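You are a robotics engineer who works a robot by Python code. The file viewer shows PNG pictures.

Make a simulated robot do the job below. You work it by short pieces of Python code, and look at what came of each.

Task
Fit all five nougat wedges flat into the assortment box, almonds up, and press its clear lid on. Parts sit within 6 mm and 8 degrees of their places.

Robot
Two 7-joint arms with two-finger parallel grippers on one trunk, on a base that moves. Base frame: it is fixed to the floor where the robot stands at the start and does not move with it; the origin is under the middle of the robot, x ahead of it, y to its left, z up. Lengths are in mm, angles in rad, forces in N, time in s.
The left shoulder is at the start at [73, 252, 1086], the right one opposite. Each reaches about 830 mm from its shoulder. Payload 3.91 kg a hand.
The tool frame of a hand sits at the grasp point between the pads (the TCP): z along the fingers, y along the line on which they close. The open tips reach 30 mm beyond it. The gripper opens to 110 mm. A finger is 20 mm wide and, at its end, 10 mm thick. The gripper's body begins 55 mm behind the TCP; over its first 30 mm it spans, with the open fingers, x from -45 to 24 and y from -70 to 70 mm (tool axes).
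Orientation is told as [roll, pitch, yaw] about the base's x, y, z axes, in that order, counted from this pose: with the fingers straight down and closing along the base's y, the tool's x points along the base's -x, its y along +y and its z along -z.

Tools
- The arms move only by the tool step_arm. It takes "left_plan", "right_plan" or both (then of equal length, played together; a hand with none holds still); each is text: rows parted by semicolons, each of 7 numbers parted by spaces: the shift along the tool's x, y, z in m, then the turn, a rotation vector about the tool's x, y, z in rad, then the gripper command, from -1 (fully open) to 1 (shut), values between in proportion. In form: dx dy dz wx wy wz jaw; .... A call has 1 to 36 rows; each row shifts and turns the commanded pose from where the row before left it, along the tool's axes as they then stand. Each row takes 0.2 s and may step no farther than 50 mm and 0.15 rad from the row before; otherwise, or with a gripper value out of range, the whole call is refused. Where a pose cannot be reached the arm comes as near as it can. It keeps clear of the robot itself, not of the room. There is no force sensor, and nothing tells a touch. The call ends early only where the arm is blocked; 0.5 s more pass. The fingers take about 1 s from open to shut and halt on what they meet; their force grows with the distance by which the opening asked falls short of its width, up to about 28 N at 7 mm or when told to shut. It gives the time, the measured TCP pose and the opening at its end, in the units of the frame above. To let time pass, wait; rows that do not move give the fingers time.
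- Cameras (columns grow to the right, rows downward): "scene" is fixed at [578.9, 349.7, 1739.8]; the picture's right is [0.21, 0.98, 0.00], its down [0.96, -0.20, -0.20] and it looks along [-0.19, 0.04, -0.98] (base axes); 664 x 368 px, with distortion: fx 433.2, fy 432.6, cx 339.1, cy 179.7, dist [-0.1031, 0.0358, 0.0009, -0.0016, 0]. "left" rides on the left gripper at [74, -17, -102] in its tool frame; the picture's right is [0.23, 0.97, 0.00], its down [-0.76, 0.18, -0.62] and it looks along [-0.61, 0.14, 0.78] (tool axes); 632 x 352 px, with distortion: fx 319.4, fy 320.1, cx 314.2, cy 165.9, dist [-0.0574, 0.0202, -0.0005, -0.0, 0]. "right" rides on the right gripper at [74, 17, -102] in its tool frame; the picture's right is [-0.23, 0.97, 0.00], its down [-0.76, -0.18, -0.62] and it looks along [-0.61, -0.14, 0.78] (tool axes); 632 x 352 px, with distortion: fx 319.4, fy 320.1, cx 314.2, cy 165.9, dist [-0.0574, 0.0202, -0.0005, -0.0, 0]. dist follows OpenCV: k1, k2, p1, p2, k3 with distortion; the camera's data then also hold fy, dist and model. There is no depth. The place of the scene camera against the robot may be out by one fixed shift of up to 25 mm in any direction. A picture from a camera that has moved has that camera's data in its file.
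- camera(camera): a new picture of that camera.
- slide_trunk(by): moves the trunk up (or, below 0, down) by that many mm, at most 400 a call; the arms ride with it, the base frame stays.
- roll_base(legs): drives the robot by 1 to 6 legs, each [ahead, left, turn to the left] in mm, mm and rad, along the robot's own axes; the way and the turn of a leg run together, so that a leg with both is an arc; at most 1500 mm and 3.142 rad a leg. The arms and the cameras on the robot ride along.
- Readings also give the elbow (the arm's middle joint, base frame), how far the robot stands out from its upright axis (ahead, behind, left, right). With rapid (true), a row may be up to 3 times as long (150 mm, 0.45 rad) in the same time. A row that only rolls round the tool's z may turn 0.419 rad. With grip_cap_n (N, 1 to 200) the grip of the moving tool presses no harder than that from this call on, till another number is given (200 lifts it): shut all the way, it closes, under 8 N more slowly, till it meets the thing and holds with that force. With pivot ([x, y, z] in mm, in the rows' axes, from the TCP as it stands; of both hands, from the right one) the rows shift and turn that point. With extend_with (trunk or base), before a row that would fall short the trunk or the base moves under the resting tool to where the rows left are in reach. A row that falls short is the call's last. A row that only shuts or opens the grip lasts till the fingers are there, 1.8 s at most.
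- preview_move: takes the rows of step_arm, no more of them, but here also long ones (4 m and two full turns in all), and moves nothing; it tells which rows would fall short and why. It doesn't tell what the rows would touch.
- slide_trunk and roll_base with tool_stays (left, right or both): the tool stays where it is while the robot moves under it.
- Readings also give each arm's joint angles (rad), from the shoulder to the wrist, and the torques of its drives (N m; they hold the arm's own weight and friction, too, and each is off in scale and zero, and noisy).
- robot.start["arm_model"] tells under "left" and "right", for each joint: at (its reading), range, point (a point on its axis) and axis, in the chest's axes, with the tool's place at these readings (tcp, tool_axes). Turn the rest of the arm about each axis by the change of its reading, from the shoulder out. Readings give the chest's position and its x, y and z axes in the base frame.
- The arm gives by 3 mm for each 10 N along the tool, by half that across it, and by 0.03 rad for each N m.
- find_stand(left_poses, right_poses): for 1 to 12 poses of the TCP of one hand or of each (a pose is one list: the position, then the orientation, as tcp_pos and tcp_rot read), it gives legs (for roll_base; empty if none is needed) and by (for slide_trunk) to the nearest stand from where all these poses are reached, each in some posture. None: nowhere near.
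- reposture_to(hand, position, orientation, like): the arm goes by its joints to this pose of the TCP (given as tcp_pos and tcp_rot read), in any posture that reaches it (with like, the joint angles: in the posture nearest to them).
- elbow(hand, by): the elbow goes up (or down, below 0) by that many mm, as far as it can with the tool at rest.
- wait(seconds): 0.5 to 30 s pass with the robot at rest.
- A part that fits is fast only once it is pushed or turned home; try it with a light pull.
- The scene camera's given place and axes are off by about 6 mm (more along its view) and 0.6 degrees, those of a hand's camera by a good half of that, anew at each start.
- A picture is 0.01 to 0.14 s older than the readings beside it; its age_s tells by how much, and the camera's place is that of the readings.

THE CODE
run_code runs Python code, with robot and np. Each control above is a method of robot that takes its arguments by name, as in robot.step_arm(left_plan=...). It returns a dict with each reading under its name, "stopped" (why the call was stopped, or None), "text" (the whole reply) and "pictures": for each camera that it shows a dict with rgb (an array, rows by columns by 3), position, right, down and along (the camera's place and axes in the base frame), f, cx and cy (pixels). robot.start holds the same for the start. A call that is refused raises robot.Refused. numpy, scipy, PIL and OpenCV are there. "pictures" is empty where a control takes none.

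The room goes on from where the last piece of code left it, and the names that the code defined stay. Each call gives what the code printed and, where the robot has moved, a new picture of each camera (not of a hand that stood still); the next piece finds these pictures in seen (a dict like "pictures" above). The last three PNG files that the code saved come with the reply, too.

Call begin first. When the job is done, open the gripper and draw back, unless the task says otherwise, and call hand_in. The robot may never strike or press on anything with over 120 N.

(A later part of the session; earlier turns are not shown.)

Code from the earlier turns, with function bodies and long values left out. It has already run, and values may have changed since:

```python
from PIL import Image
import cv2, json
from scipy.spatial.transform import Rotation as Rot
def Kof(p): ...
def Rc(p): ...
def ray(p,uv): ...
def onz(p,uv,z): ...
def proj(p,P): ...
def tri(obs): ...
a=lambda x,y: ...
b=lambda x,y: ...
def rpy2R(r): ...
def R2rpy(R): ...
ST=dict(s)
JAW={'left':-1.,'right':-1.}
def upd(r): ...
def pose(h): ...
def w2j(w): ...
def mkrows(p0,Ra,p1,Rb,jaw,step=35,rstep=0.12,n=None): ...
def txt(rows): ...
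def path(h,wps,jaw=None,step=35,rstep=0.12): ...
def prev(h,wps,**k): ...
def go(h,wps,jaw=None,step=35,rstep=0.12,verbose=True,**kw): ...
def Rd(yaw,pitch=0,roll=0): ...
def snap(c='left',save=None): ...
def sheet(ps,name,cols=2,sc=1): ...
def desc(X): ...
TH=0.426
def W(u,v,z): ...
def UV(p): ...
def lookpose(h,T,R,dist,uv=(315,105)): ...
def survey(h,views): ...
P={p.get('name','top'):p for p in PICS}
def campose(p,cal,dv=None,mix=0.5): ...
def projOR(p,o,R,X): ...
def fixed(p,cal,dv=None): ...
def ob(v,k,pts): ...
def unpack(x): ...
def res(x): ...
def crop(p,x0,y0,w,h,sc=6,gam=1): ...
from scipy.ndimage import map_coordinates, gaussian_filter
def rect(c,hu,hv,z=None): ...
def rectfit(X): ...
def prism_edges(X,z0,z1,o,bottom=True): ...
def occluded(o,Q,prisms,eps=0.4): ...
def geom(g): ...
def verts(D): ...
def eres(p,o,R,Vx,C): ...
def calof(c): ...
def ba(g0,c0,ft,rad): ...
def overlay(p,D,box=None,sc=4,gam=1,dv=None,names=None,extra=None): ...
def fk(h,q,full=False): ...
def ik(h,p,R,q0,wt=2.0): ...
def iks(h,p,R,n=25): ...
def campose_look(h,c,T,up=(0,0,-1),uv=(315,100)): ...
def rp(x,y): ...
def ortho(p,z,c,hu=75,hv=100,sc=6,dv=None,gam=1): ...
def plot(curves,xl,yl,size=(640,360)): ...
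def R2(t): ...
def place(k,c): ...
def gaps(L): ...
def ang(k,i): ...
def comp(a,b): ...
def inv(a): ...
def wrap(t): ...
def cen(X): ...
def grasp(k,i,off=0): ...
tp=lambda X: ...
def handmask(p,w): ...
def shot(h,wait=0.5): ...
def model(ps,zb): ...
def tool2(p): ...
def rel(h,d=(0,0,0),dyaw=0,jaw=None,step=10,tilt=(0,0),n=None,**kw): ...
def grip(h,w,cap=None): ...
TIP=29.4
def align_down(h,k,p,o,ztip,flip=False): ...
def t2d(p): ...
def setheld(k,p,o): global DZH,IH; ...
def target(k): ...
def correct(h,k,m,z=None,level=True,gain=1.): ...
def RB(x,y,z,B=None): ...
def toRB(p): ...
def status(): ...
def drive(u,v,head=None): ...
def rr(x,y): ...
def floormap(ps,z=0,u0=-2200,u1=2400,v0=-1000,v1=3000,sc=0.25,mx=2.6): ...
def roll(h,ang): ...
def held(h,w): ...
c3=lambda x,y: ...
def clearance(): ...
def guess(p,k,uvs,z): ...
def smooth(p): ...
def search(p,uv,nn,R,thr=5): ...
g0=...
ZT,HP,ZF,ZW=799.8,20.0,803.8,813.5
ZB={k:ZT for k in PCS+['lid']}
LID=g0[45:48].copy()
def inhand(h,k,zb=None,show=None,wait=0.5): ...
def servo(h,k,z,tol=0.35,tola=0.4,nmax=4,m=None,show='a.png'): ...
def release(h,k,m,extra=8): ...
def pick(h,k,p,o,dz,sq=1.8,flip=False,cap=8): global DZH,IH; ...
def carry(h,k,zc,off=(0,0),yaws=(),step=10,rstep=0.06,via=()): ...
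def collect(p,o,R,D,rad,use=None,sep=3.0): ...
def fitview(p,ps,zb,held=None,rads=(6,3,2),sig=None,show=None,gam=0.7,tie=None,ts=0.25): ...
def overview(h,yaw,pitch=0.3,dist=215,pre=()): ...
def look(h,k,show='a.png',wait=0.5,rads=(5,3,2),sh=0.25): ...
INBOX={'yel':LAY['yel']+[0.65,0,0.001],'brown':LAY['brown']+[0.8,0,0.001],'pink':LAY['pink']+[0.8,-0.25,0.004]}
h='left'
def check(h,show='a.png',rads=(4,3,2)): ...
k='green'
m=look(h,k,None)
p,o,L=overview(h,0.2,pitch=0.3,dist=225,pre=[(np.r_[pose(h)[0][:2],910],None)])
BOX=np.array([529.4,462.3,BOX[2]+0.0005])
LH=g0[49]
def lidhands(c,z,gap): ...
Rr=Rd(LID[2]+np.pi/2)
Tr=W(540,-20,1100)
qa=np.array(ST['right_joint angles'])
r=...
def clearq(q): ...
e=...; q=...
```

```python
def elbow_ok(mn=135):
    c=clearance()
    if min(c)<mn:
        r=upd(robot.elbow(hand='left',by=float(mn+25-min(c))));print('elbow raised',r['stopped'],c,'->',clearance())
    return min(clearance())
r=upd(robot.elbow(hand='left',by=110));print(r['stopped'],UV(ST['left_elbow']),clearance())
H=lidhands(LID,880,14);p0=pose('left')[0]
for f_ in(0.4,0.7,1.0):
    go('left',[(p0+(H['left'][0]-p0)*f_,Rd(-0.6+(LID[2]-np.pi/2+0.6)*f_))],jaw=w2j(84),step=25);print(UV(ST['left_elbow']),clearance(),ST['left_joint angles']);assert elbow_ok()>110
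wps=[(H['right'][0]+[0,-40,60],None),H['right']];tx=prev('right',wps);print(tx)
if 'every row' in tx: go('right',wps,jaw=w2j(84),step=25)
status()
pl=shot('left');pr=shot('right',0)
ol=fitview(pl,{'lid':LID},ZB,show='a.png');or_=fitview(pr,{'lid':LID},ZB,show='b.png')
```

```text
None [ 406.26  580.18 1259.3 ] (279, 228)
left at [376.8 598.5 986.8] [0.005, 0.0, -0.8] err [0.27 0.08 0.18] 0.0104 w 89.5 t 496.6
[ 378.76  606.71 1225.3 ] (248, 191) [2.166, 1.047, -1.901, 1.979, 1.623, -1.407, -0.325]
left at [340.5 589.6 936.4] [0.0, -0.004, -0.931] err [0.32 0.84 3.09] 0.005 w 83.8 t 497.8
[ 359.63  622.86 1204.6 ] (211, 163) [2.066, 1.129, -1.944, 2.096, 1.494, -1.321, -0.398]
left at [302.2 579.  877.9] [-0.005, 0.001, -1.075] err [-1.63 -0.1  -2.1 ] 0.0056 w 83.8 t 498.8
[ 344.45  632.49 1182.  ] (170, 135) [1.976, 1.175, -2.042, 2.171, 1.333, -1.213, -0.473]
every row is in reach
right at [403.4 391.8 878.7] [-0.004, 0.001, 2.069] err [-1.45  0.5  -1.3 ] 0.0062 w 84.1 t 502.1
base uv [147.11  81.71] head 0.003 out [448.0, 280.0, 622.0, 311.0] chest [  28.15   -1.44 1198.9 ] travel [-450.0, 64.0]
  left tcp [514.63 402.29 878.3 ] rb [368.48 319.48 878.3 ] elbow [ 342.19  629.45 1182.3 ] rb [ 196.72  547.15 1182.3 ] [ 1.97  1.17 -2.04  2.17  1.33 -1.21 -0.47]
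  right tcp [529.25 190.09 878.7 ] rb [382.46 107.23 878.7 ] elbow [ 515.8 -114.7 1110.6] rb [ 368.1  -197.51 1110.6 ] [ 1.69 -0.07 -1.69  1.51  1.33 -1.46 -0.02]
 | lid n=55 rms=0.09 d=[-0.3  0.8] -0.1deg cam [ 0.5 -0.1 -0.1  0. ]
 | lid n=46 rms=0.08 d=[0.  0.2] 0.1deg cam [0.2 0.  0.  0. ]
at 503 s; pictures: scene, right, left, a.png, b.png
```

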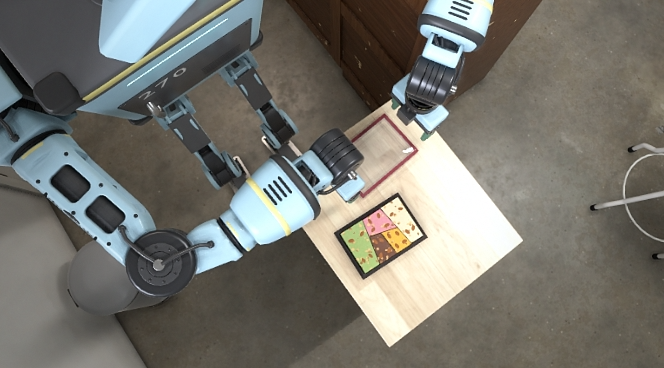

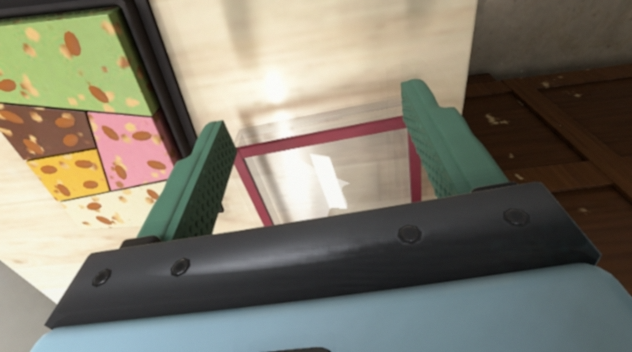

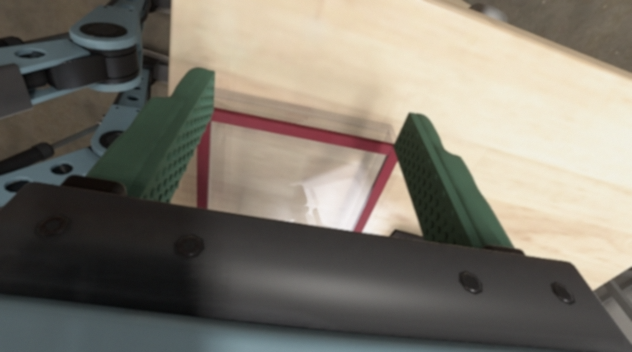

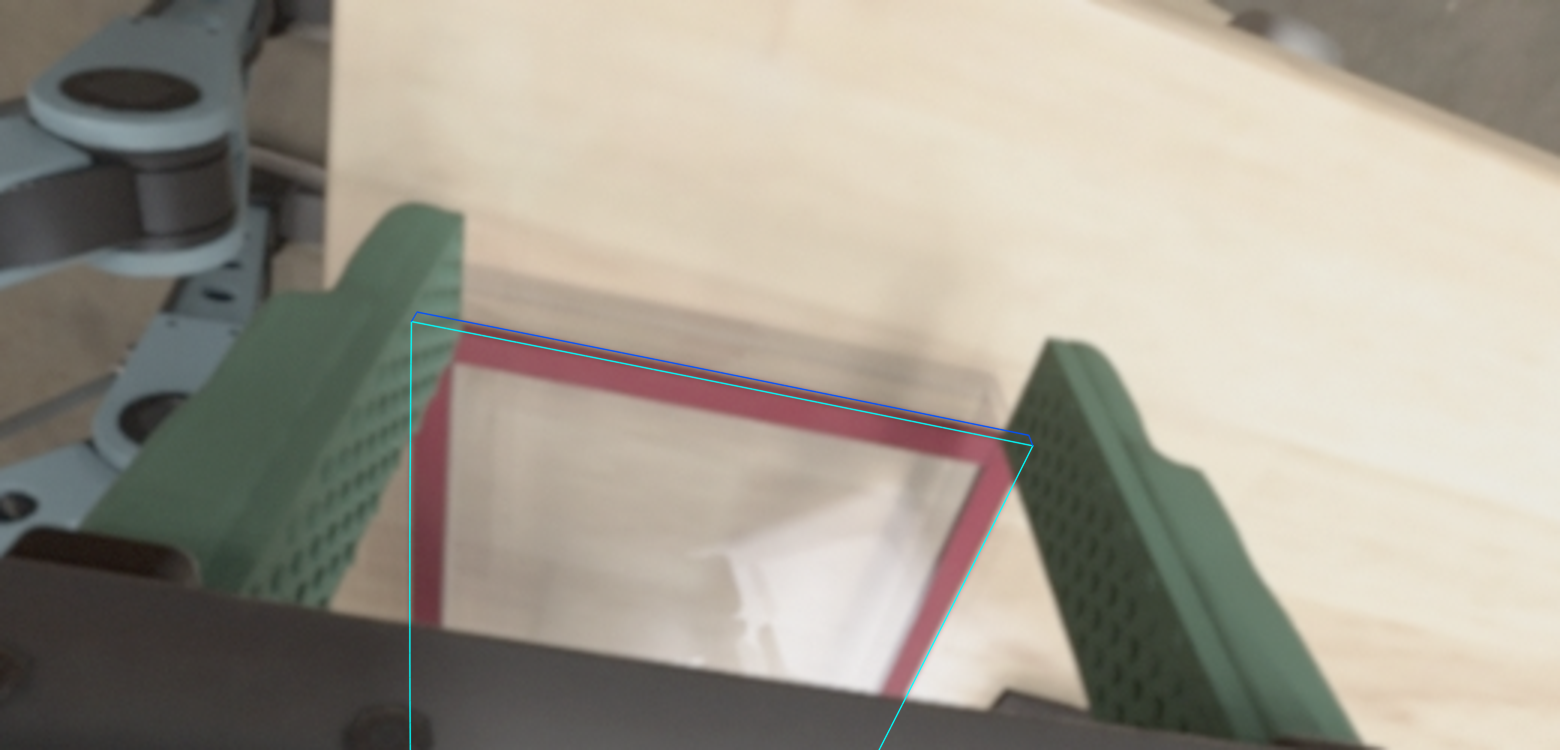

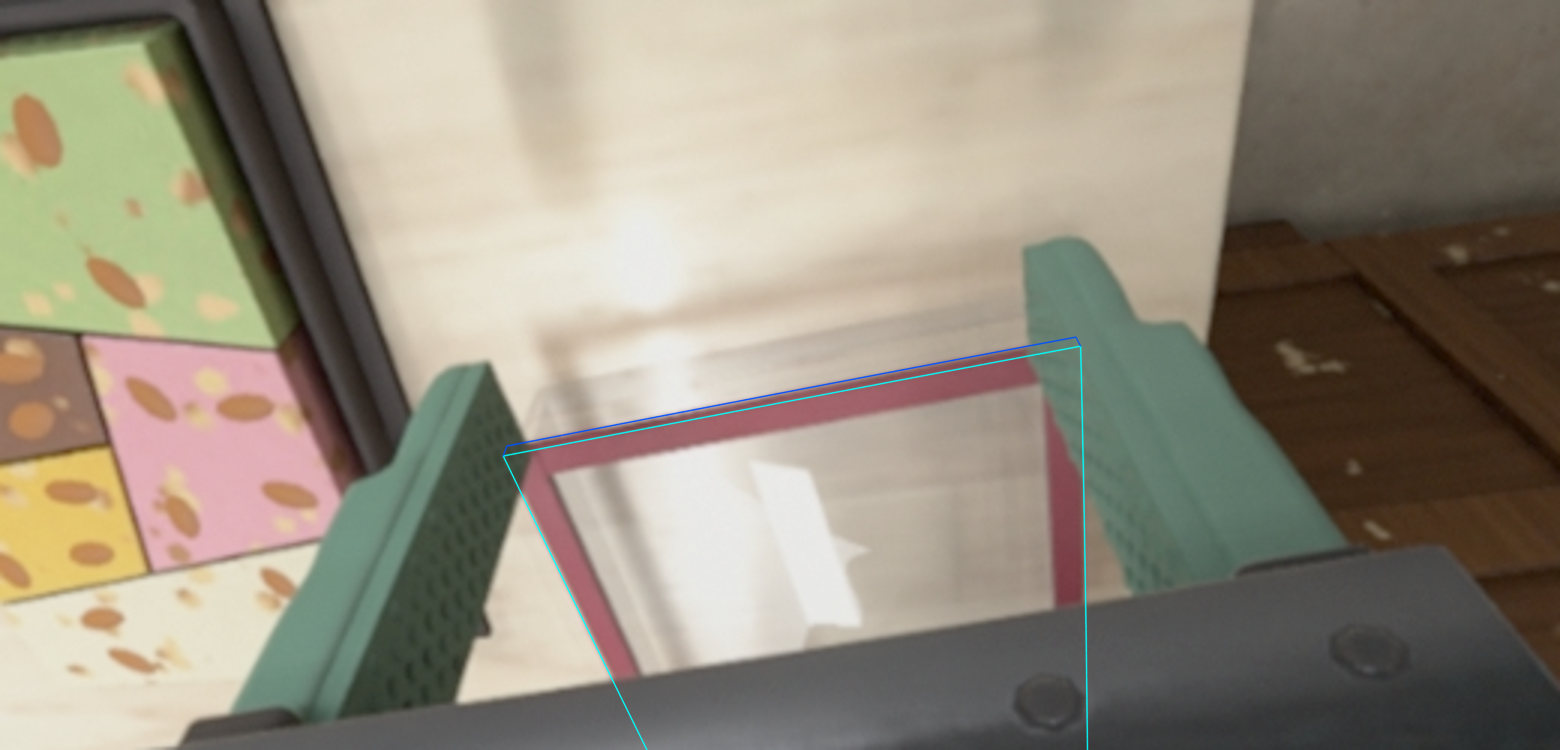

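```python
u=75-(np.arange(900)+.5)/6;v=100-(np.arange(1200)+.5)/6
cv_=[];cu=[]
for q in(pl['fit'],pr['fit'],P['pink'],P['r_pink'],P['lid'],P['l_lid']):
    im=ortho(q,ZT,LID).astype(float).mean(-1);pv=im[330:570].mean(0);pu=im[:,350:850].mean(1);cv_.append((v,pv));cu.append((u,pu))
Image.fromarray(np.vstack([np.hstack([plot(cu,(-64,-46),(120,230)),plot(cu,(46,64),(120,230))]),np.hstack([plot(cv_,(-88,-70),(120,230)),plot(cv_,(70,88),(120,230))])])).save('a.png')
def enh(im,lo=2,hi=98):
    g=im.astype(float).mean(-1);g=g-gaussian_filter(g,30);return np.clip(128+g*7,0,255).astype(np.uint8)
Image.fromarray(np.hstack([enh(crop(P['r_side2'],430,10,90,90,7)),enh(crop(P['r_side'],340,80,90,90,7))])).save('b.png')
upd(robot.step_arm(left_plan='0 0 0 0 0 0 %f'%w2j(28),right_plan='0 0 0 0 0 0 %f'%w2j(28)));JAW['left']=JAW['right']=w2j(28)
```

```text
at 506 s; pictures: scene, right, left, a.png, b.png
```

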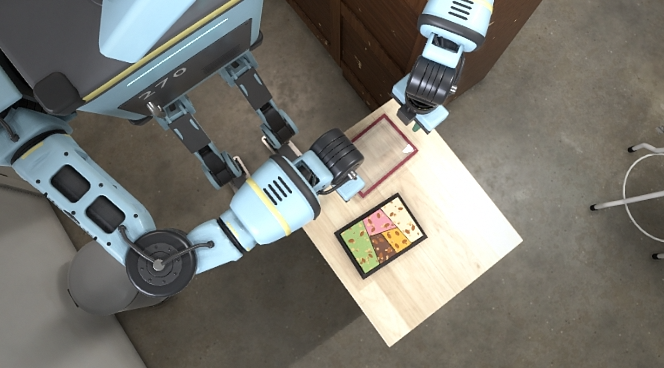

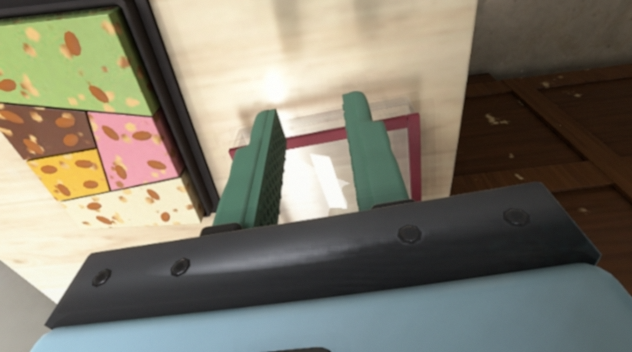

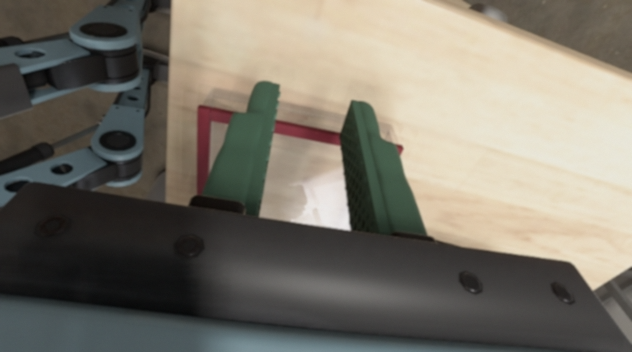

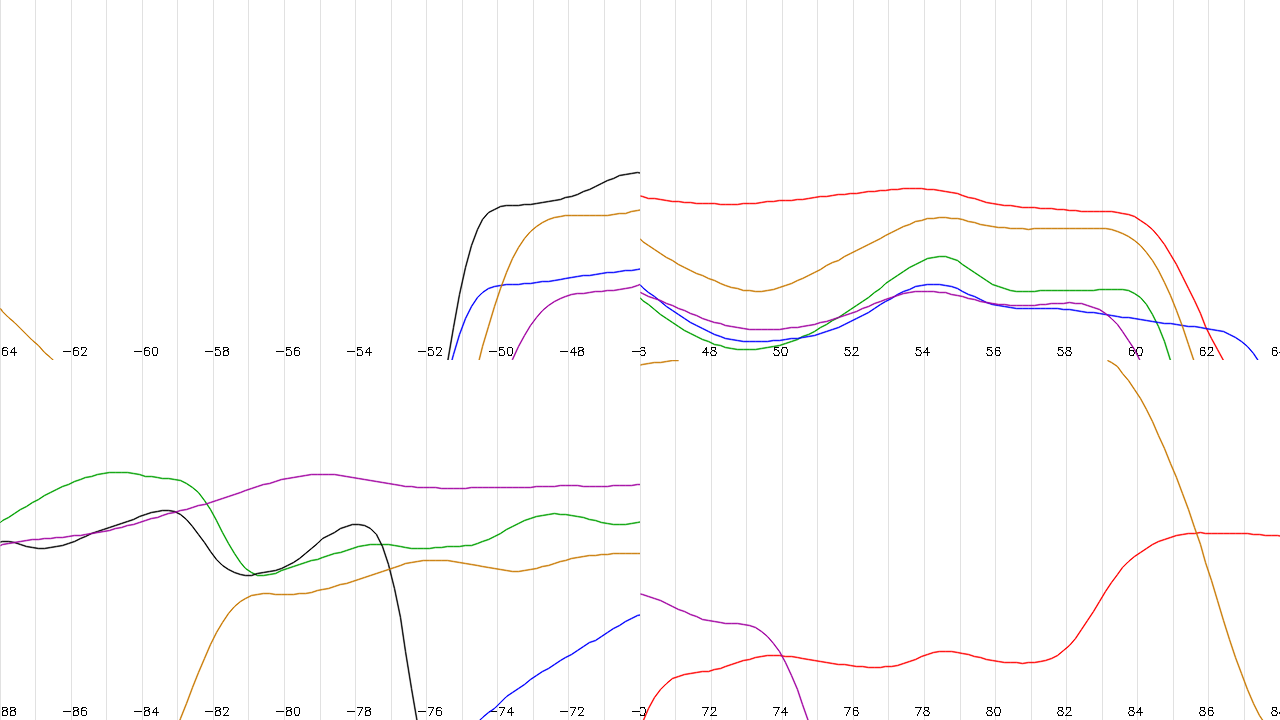

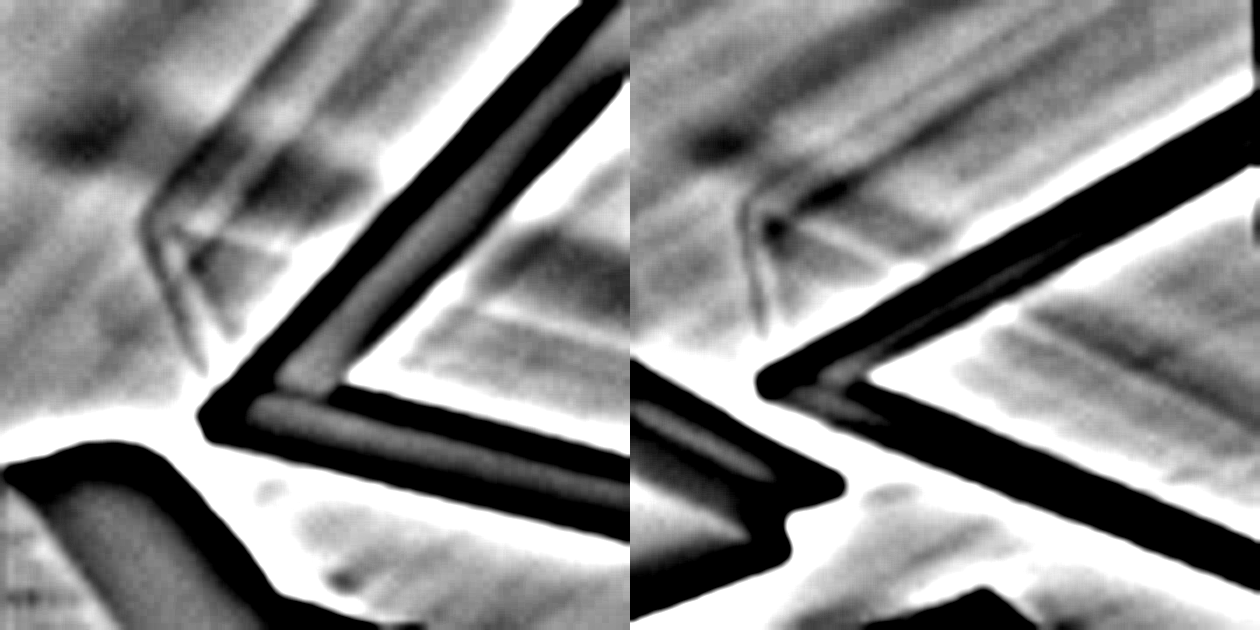

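```python
LID=np.r_[(ol['lid'][:2]+or_['lid'][:2]+2*LID[:2])/4,LID[2]]
CMD={}
H=lidhands(LID,872,8)
for hh in H:
    rp_=R2rpy(H[hh][1]);r=upd(robot.reposture_to(hand=hh,position=[float(x) for x in H[hh][0]],orientation=[0,0,float(rp_[2])],like=list(ST[hh+'_joint angles'])));CMD[hh]=(H[hh][0].copy(),H[hh][1].copy())
    print(hh,r['stopped'],pose(hh)[0]-CMD[hh][0],np.array(ST[hh+'_tcp_rot'])-rp_)
print(clearance());assert min(clearance())>115
def both(T,step=8,rstep=0.03,n=None,verbose=True):
    if n is None: n=int(max([1]+[np.ceil(np.linalg.norm(T[hh][0]-CMD[hh][0])/step) for hh in T]+[np.ceil(np.linalg.norm(Rot.from_matrix(CMD[hh][1].T@T[hh][1]).as_rotvec())/rstep) for hh in T]))
    assert n<=36
    r=upd(robot.step_arm(**{hh+'_plan':txt(mkrows(*CMD[hh],*T[hh],JAW[hh],n=n)) for hh in T}))
    for hh in T: CMD[hh]=(np.array(T[hh][0],float),T[hh][1].copy())
    if r['stopped']:
        print('STOPPED',r['stopped'])
        for hh in T: CMD[hh]=pose(hh)
    if verbose: rep()
    return r
def rep():
    d={hh:CMD[hh][1].T@(pose(hh)[0]-CMD[hh][0]) for hh in CMD}
    print('defl L',d['left'],'R',d['right'],'sep meas %.1f cmd %.1f'%(np.linalg.norm(pose('left')[0]-pose('right')[0]),np.linalg.norm(CMD['left'][0]-CMD['right'][0])),'z',ST['left_tcp_pos'][2],ST['right_tcp_pos'][2],clearance())
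ZG=ZT+9+TIP
both(lidhands(LID,855,6));assert min(clearance())>112
both(lidhands(LID,ZG,5))
def lidlook(c,zb,box=None,show=True,sl=3,wait=0.5):
    out={}
    for hh in('left','right'):
        p=shot(hh,wait if hh=='left' else 0);ps={'lid':c}
        if box is not None: ps['box']=box
        o=fitview(p,ps,{'lid':zb},show=None,sig={'lid':sl,'box':2},rads=(5,3,2));t,z=t2d(p);ih=comp(inv(t),o['lid']);print(hh,'lid in hand: end gap %.2f side %.2f ang %.2f'%(ih[0]-LH-10,ih[1],np.degrees(wrap(2*ih[2]+np.pi)/2)))
        out[hh]=(p,o)
    if show: Image.fromarray(np.vstack([overlay(out[hh][0]['fit'],out[hh][0]['M'],(100,0,440,230),3,0.8) for hh in out])).save('a.png')
    return out
O=lidlook(LID,ZT)
```

```text
left None [-0.19 -0.67 -0.4 ] [-0. -0.  0.]
right None [-0.52  0.16 -0.6 ] [-0.  0.  0.]
(166, 131)
defl L [-0.4   1.79  0.8 ] R [-0.59 -0.8   1.3 ] sep meas 196.3 cmd 197.2 z 854.2 853.7 (157, 126)
defl L [-0.46 -1.73 -0.6 ] R [ 1.36 -1.09  0.2 ] sep meas 196.2 cmd 195.2 z 838.8 838.0 (147, 120)
 | lid n=21 rms=0.18 d=[-0.8 -1.3] 0.0deg cam [ 0.2  0.  -0.   0. ]
left lid in hand: end gap 5.46 side -0.22 ang -0.20
 | lid n=22 rms=0.15 d=[0.1 0.7] -0.0deg cam [ 0.3  0.  -0.   0. ]
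right lid in hand: end gap 6.31 side 0.48 ang -0.15
at 512 s; pictures: scene, right, left, a.png
```

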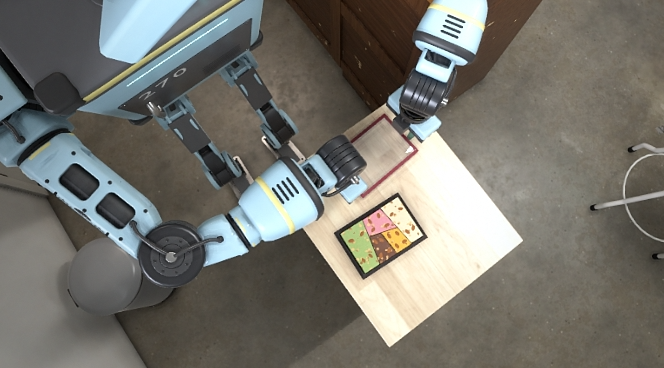

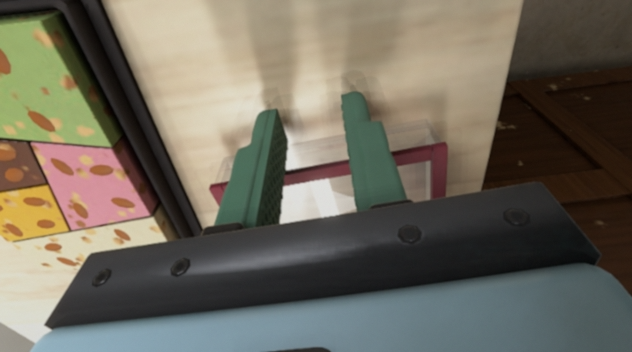

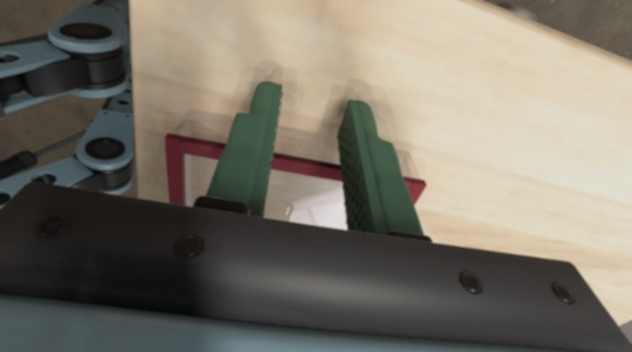

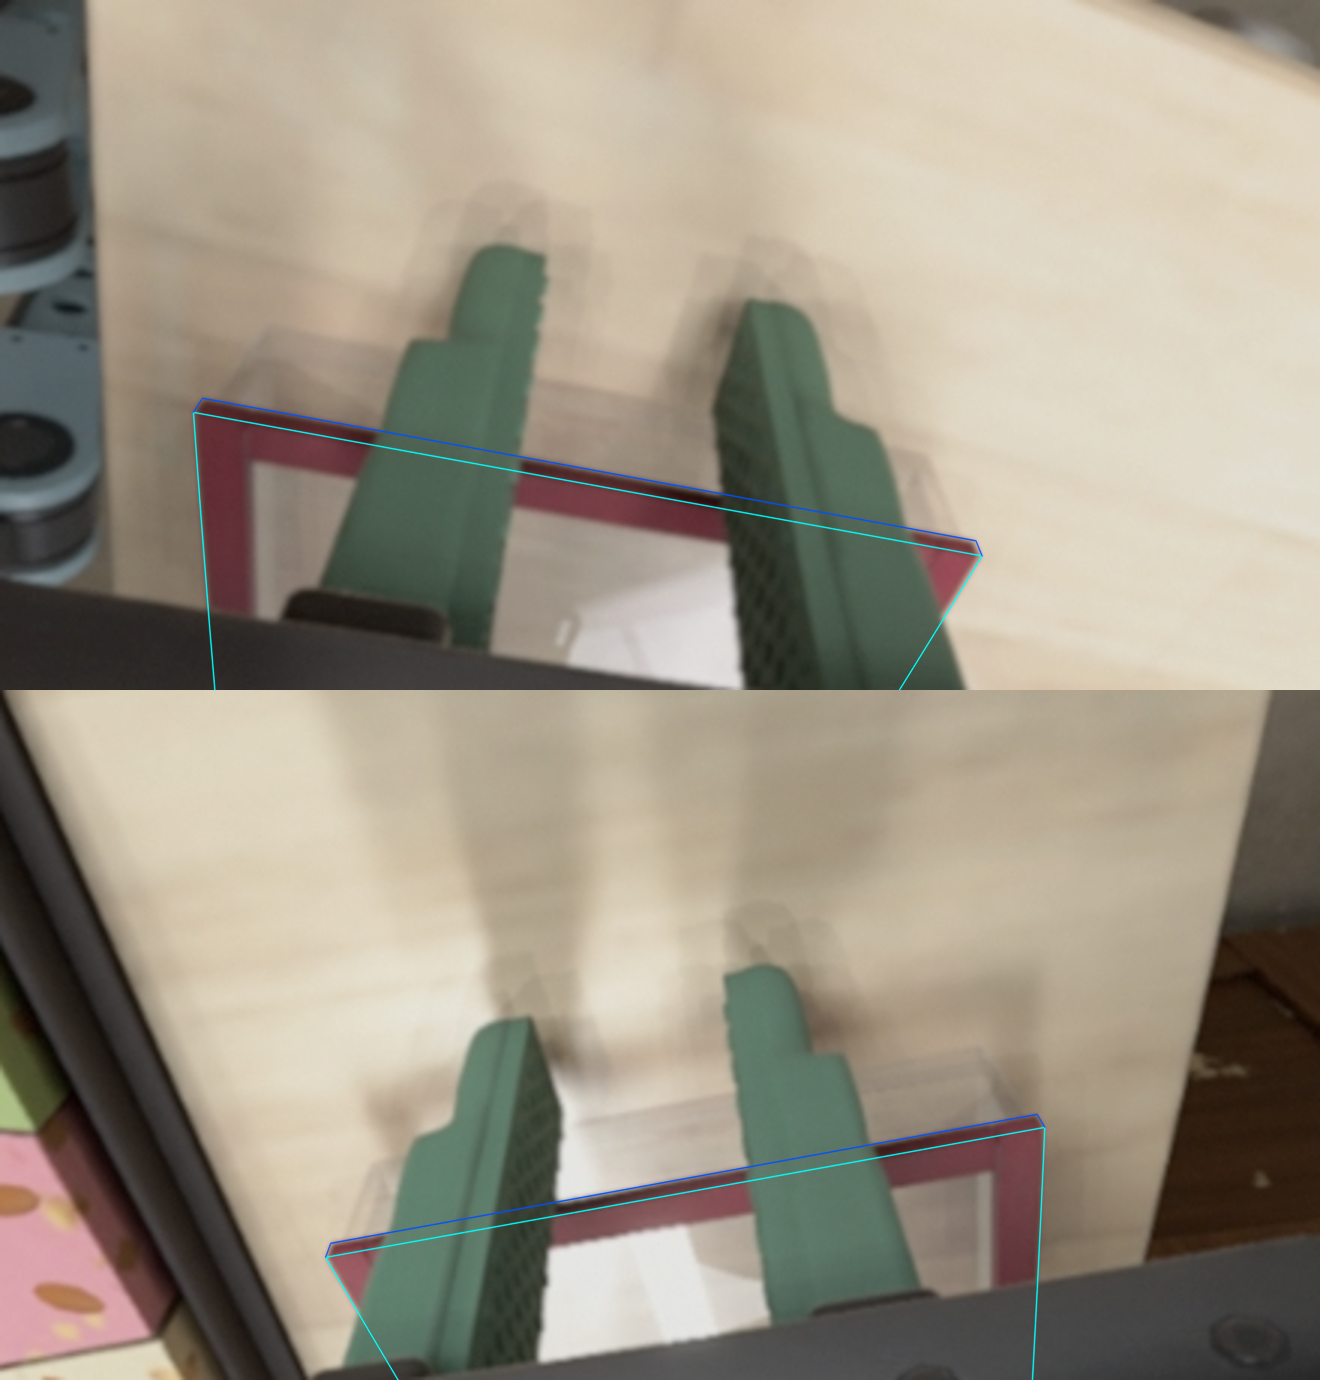

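```python
for gap in(1.5,0,-1,-2):
    print('gap',gap);both(lidhands(LID,ZG,gap),step=1.5);O=lidlook(LID,ZT);print(ST['left_joint torques'],ST['right_joint torques'])
```

```text
gap 1.5
defl L [ 0.56  0.57 -0.1 ] R [-0.5   0.01  0.8 ] sep meas 188.3 cmd 188.2 z 838.3 837.4 (148, 121)
 | lid n=26 rms=0.12 d=[-0.4 -0.4] 0.0deg cam [ 0.  0. -0.  0.]
left lid in hand: end gap 2.30 side -0.72 ang -0.19
 | lid n=24 rms=0.13 d=[-0.1  0.2] -0.0deg cam [ 0.4  0.  -0.   0. ]
right lid in hand: end gap 1.93 side 0.76 ang -0.20
[9.91, -0.51, 5.92, 1.79, 0.01, -0.18, -0.03] [13.61, -3.04, 8.89, 1.04, -0.09, 0.14, -0.18]
gap 0
defl L [ 0.85 -0.99 -0.2 ] R [ 1.73 -0.51 -0.3 ] sep meas 187.8 cmd 185.2 z 838.4 838.5 (149, 121)
 | lid n=25 rms=0.13 d=[-0.5 -0.8] 0.1deg cam [ 0.2  0.  -0.   0. ]
left lid in hand: end gap 0.73 side -0.80 ang -0.13
 | lid n=27 rms=0.10 d=[ 0.7 -1.2] -0.0deg cam [-0.1 -0.  -0.   0. ]
right lid in hand: end gap 0.22 side 0.76 ang -0.13
[10.68, -0.59, 6.55, 1.61, 0.12, 0.03, -0.12] [13.26, -3.71, 9.09, 1.49, -0.03, 0.24, -0.18]
gap -1
defl L [ 1.67 -0.86 -0.2 ] R [ 2.65 -0.78 -0.6 ] sep meas 187.6 cmd 183.2 z 838.4 838.8 (149, 121)
 | lid n=25 rms=0.14 d=[-0.3 -0.7] 0.1deg cam [ 0.2  0.  -0.   0. ]
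left lid in hand: end gap 0.62 side -0.69 ang -0.02
 | lid n=27 rms=0.12 d=[-0.1 -1.3] 0.2deg cam [-0.4 -0.  -0.   0. ]
right lid in hand: end gap 0.14 side 1.00 ang 0.05
[9.95, -1.8, 6.41, 2.38, 0.24, 0.47, -0.01] [13.55, -5.51, 10.96, 1.9, 0.03, 0.76, -0.18]
gap -2
defl L [ 2.62 -0.77 -0.2 ] R [ 3.74 -0.73 -0.3 ] sep meas 187.6 cmd 181.2 z 838.4 838.5 (149, 122)
 | lid n=25 rms=0.15 d=[-0.  -0.8] 0.1deg cam [ 0.6 -0.  -0.1  0. ]
left lid in hand: end gap 0.53 side -0.79 ang -0.02
 | lid n=27 rms=0.12 d=[ 0.1 -1.3] 0.1deg cam [-0.2 -0.  -0.   0. ]
right lid in hand: end gap 0.07 side 0.96 ang 0.07
[10.94, -2.43, 6.92, 2.48, 0.22, 0.86, -0.04] [12.92, -6.3, 10.75, 1.93, 0.18, 1.1, -0.22]
at 516 s; pictures: scene, right, left, a.png
```

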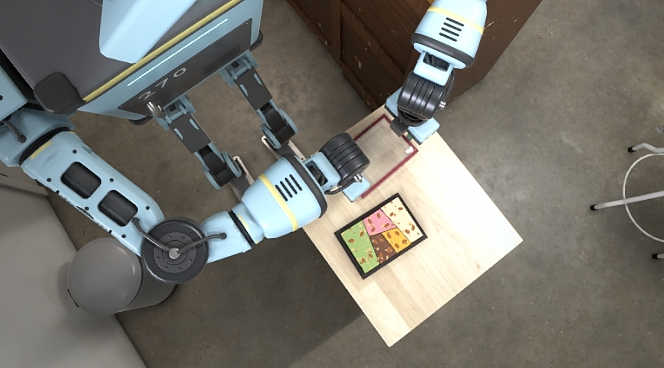

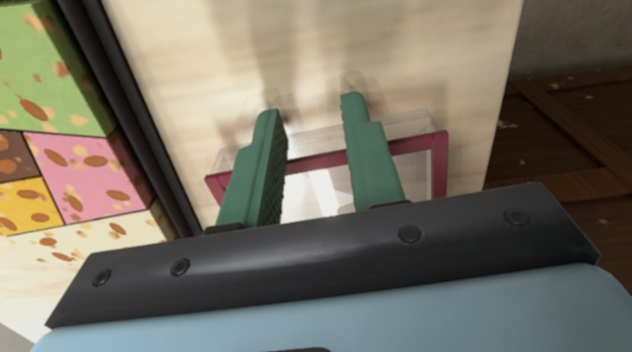

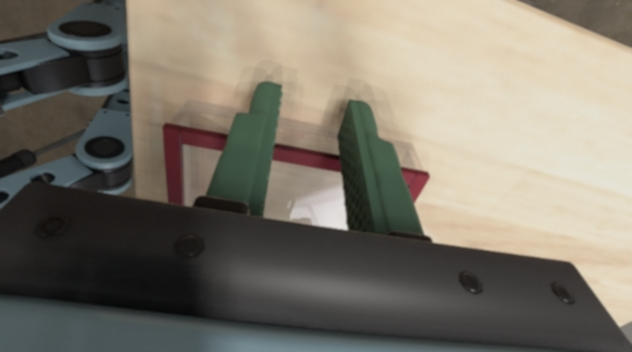

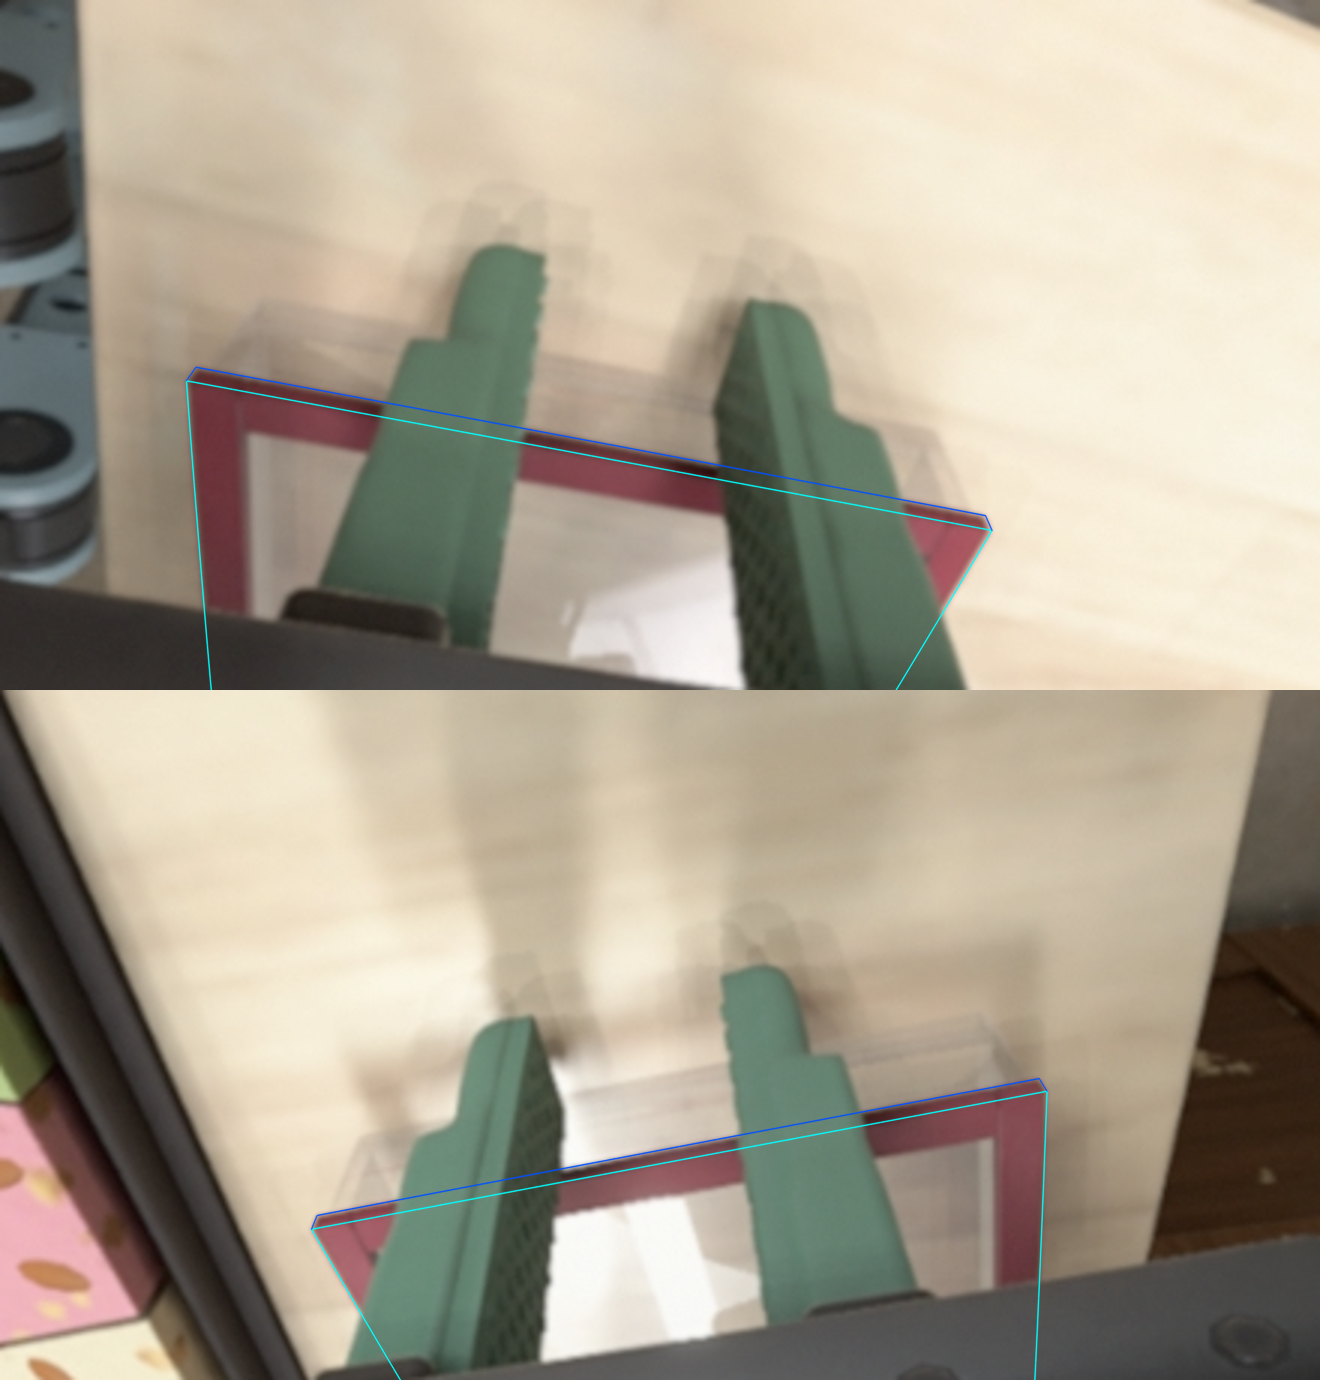

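```python
GAP=-4.5
both(lidhands(LID,ZG,GAP),step=1.5);O0=lidlook(LID,ZT);print(ST['left_joint torques'],ST['right_joint torques'])
both(lidhands(LID,ZG+6,GAP),step=2);O=lidlook(LID,ZT+6);print(ST['left_joint torques'],ST['right_joint torques'])
def diffimg(Oa,Ob):
    return np.vstack([np.hstack([crop(Oa[hh][0],150,90,310,130,2),crop(Ob[hh][0],150,90,310,130,2)]) for hh in Oa])
Image.fromarray(diffimg(O0,O)).save('b.png')
```

```text
defl L [ 4.85 -0.69 -0.3 ] R [ 6.24 -0.73 -0.3 ] sep meas 187.3 cmd 176.2 z 838.5 838.5 (150, 122)
 | lid n=25 rms=0.12 d=[-0.3 -1.2] 0.2deg cam [ 0.  0. -0.  0.]
left lid in hand: end gap 0.49 side -0.82 ang -0.03
 | lid n=27 rms=0.11 d=[ 1.  -0.9] 0.2deg cam [ 0.2  0.  -0.   0. ]
right lid in hand: end gap -0.13 side 1.04 ang 0.11
[9.8, -4.99, 7.89, 4.96, 0.96, 1.94, 0.08] [13.39, -9.68, 12.53, 1.98, 0.0, 2.38, -0.17]
defl L [ 3.99 -0.36  2.5 ] R [ 5.09 -1.35  1.  ] sep meas 185.3 cmd 176.2 z 841.7 843.2 (152, 124)
 | lid n=23 rms=0.31 d=[0.  0.3] 0.2deg cam [ 0.  0. -0.  0.]
left lid in hand: end gap -0.97 side 0.07 ang -0.01
 | lid n=27 rms=0.11 d=[ 0.1 -0.8] 0.2deg cam [ 0.2  0.  -0.   0. ]
right lid in hand: end gap -0.10 side 1.08 ang 0.09
[10.96, -4.04, 8.56, 4.38, 0.78, 1.74, -0.04] [13.09, -8.66, 12.93, 2.48, 0.09, 2.23, -0.15]
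at 519 s; pictures: scene, right, left, a.png, b.png
```

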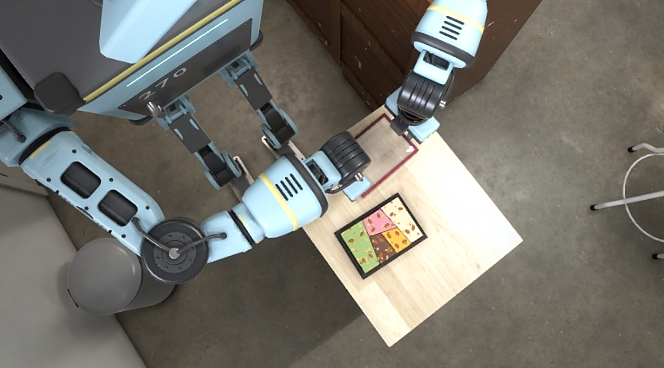

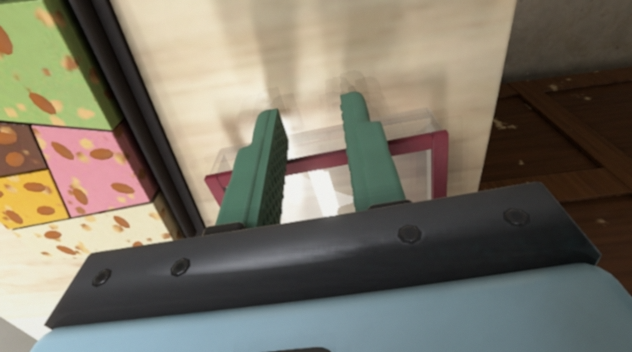

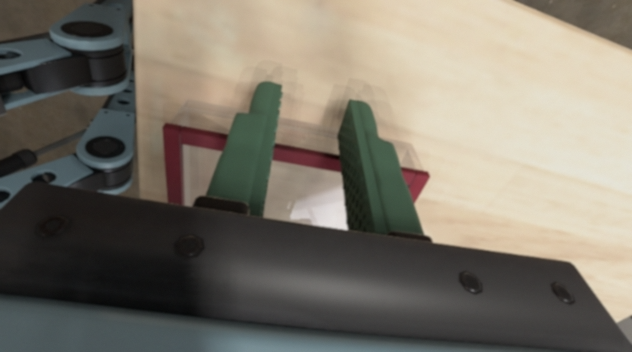

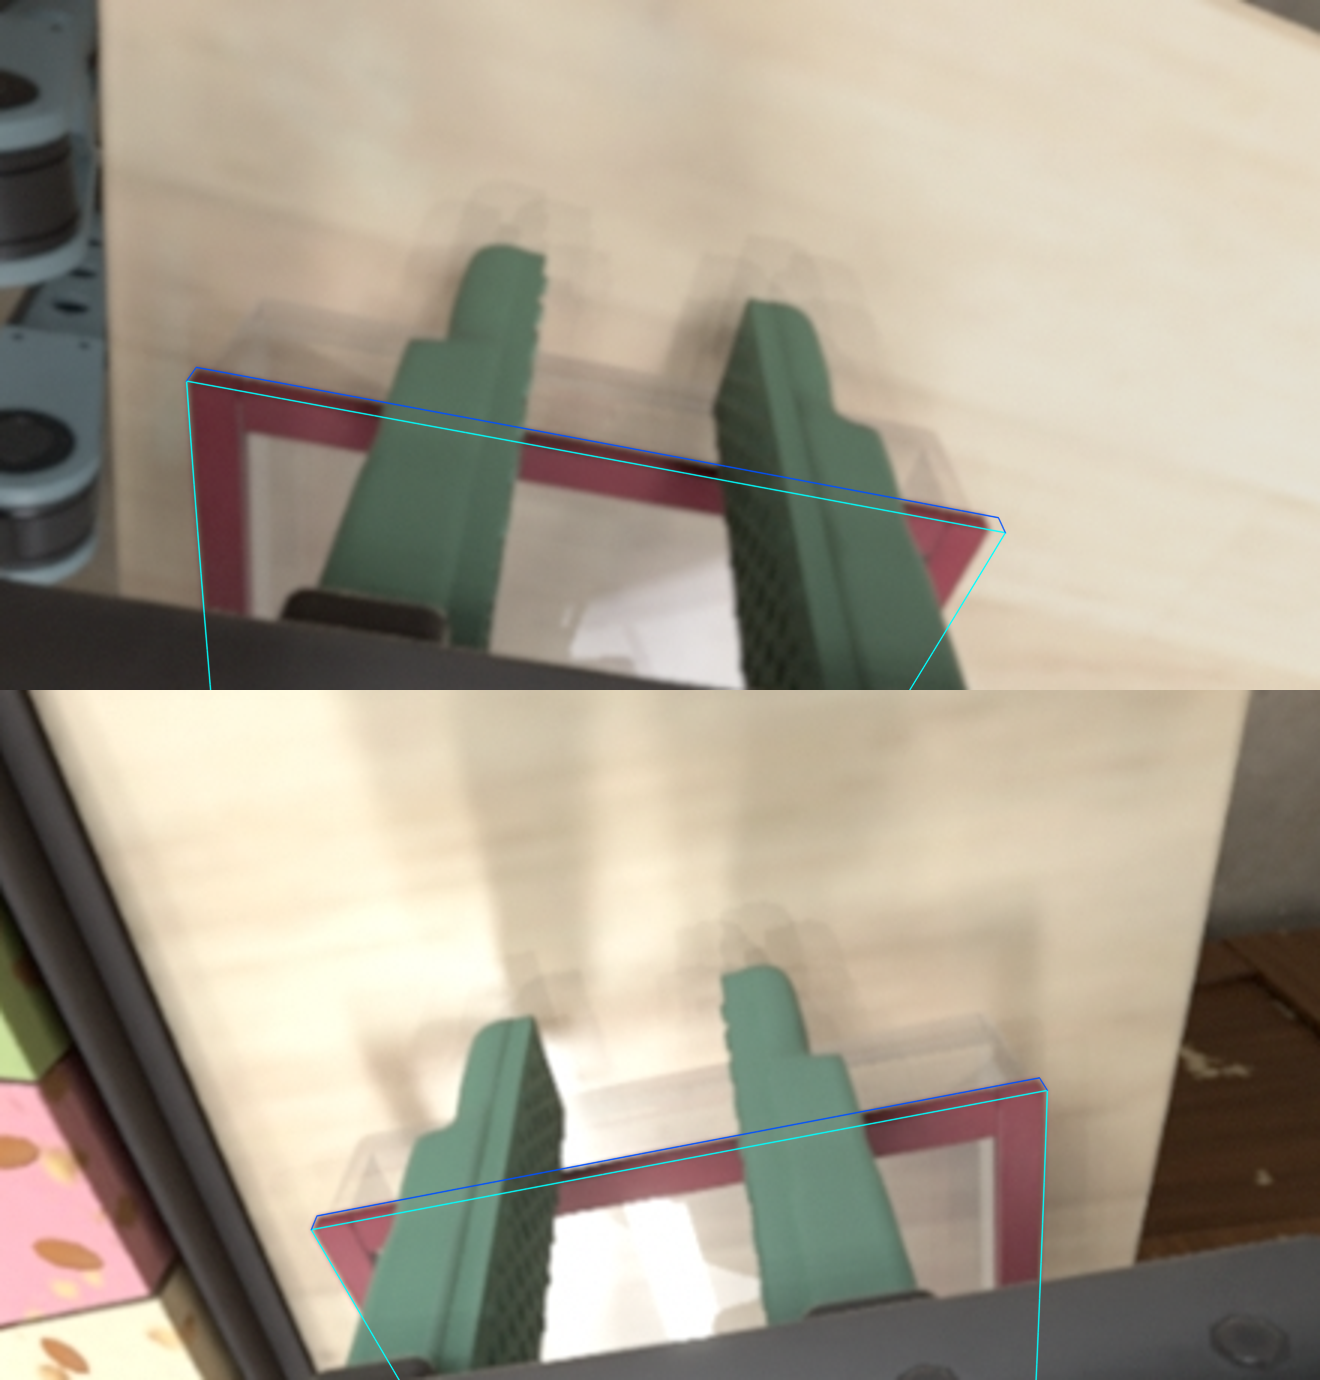

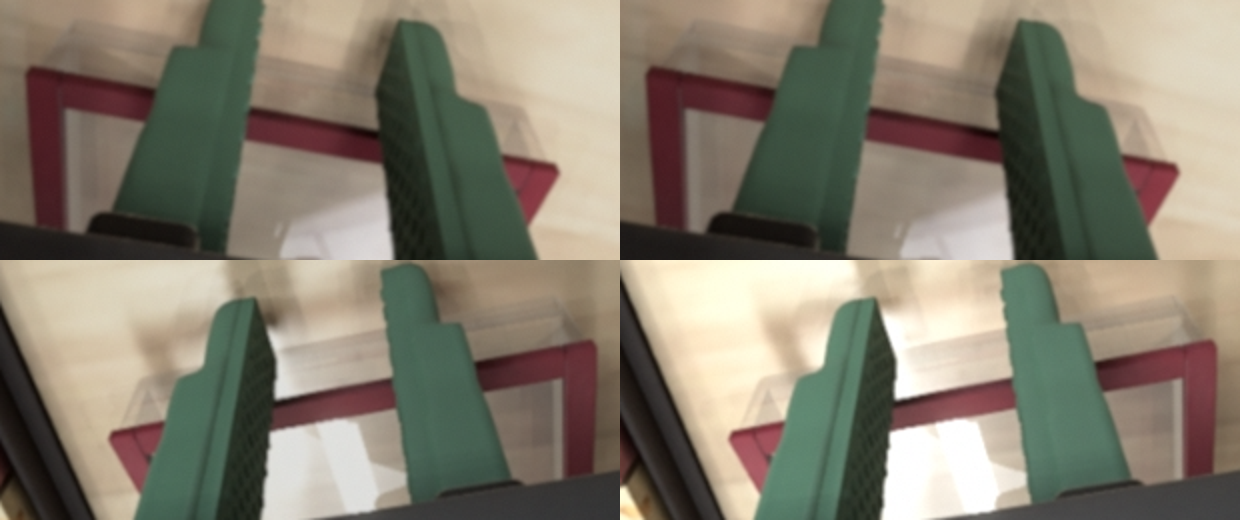

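```python
EIN={}
for hh,sg in(('left',1),('right',-1)):
    p,o=O0[hh];c=o['lid'];n=np.array([-np.sin(c[2]),np.cos(c[2])]);tp_,Q=tool2(p);EIN[hh]=Q.T@(np.r_[c[:2]+sg*n*LH,ZT]-tp_-[0,0,p['x'][0]]);print(hh,EIN[hh],R2rpy(Q))
def redmask(p): im=p['rgb'].astype(float);return (im[...,0]>1.55*im[...,1])&(im[...,2]>1.02*im[...,1])&(im[...,0]>40)
REF={hh:redmask(O0[hh][0]) for hh in O0}
def slipcheck(ps):
    for hh,p in ps.items():
        a_=REF[hh];b_=redmask(p)&cv2.dilate(a_.astype(np.uint8),np.ones((15,15),np.uint8)).astype(bool);a_=a_.copy();a_[:100]=0;b_[:100]=0;a_[:,:150]=0;b_[:,:150]=0
        print(hh,'overlap %.2f'%((a_&b_).sum()/max(1,(a_|b_).sum())),end='; ')
    print('j6 torque',ST['left_joint torques'][5],ST['right_joint torques'][5])
ZH=ZG+36
both(lidhands(LID,ZH,GAP),step=5);slipcheck({hh:shot(hh,0) for hh in CMD})
for f_ in(0.33,0.66,1.0):
    c=LID+(BOX-LID)*f_;both(lidhands(c,ZH,GAP),step=6);ps={hh:shot(hh,0) for hh in CMD};slipcheck(ps)
    assert ST['left_joint torques'][5]>0.9 and min(clearance())>110
Image.fromarray(np.vstack([crop(ps[hh],100,0,440,230,3,0.8) for hh in ps])).save('a.png')
```

```text
left [-10.94  -0.64  38.91] [-0.    0.01 -1.07]
right [-10.27   0.77  37.56] [0.   0.01 2.07]
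defl L [ 4.36 -0.84  0.6 ] R [ 4.46 -1.23  2.7 ] sep meas 185.1 cmd 176.2 z 873.6 871.5 (168, 131)
left overlap 0.95; right overlap 0.89; j6 torque 1.7 2.16
defl L [3.02 1.43 0.2 ] R [ 4.82 -1.81  1.1 ] sep meas 184.1 cmd 176.2 z 874.0 873.1 (189, 157)
left overlap 0.94; right overlap 0.90; j6 torque 1.81 2.36
defl L [ 4.56 -0.47  1.2 ] R [ 4.9  -0.65  2.2 ] sep meas 185.7 cmd 176.2 z 873.0 872.0 (204, 185)
left overlap 0.91; right overlap 0.88; j6 torque 1.54 2.26
defl L [4.19 0.32 0.5 ] R [ 3.48 -1.22  0.6 ] sep meas 183.9 cmd 176.2 z 873.7 873.6 (222, 223)
left overlap 0.94; right overlap 0.89; j6 torque 1.31 2.15
at 528 s; pictures: scene, right, left, a.png
```

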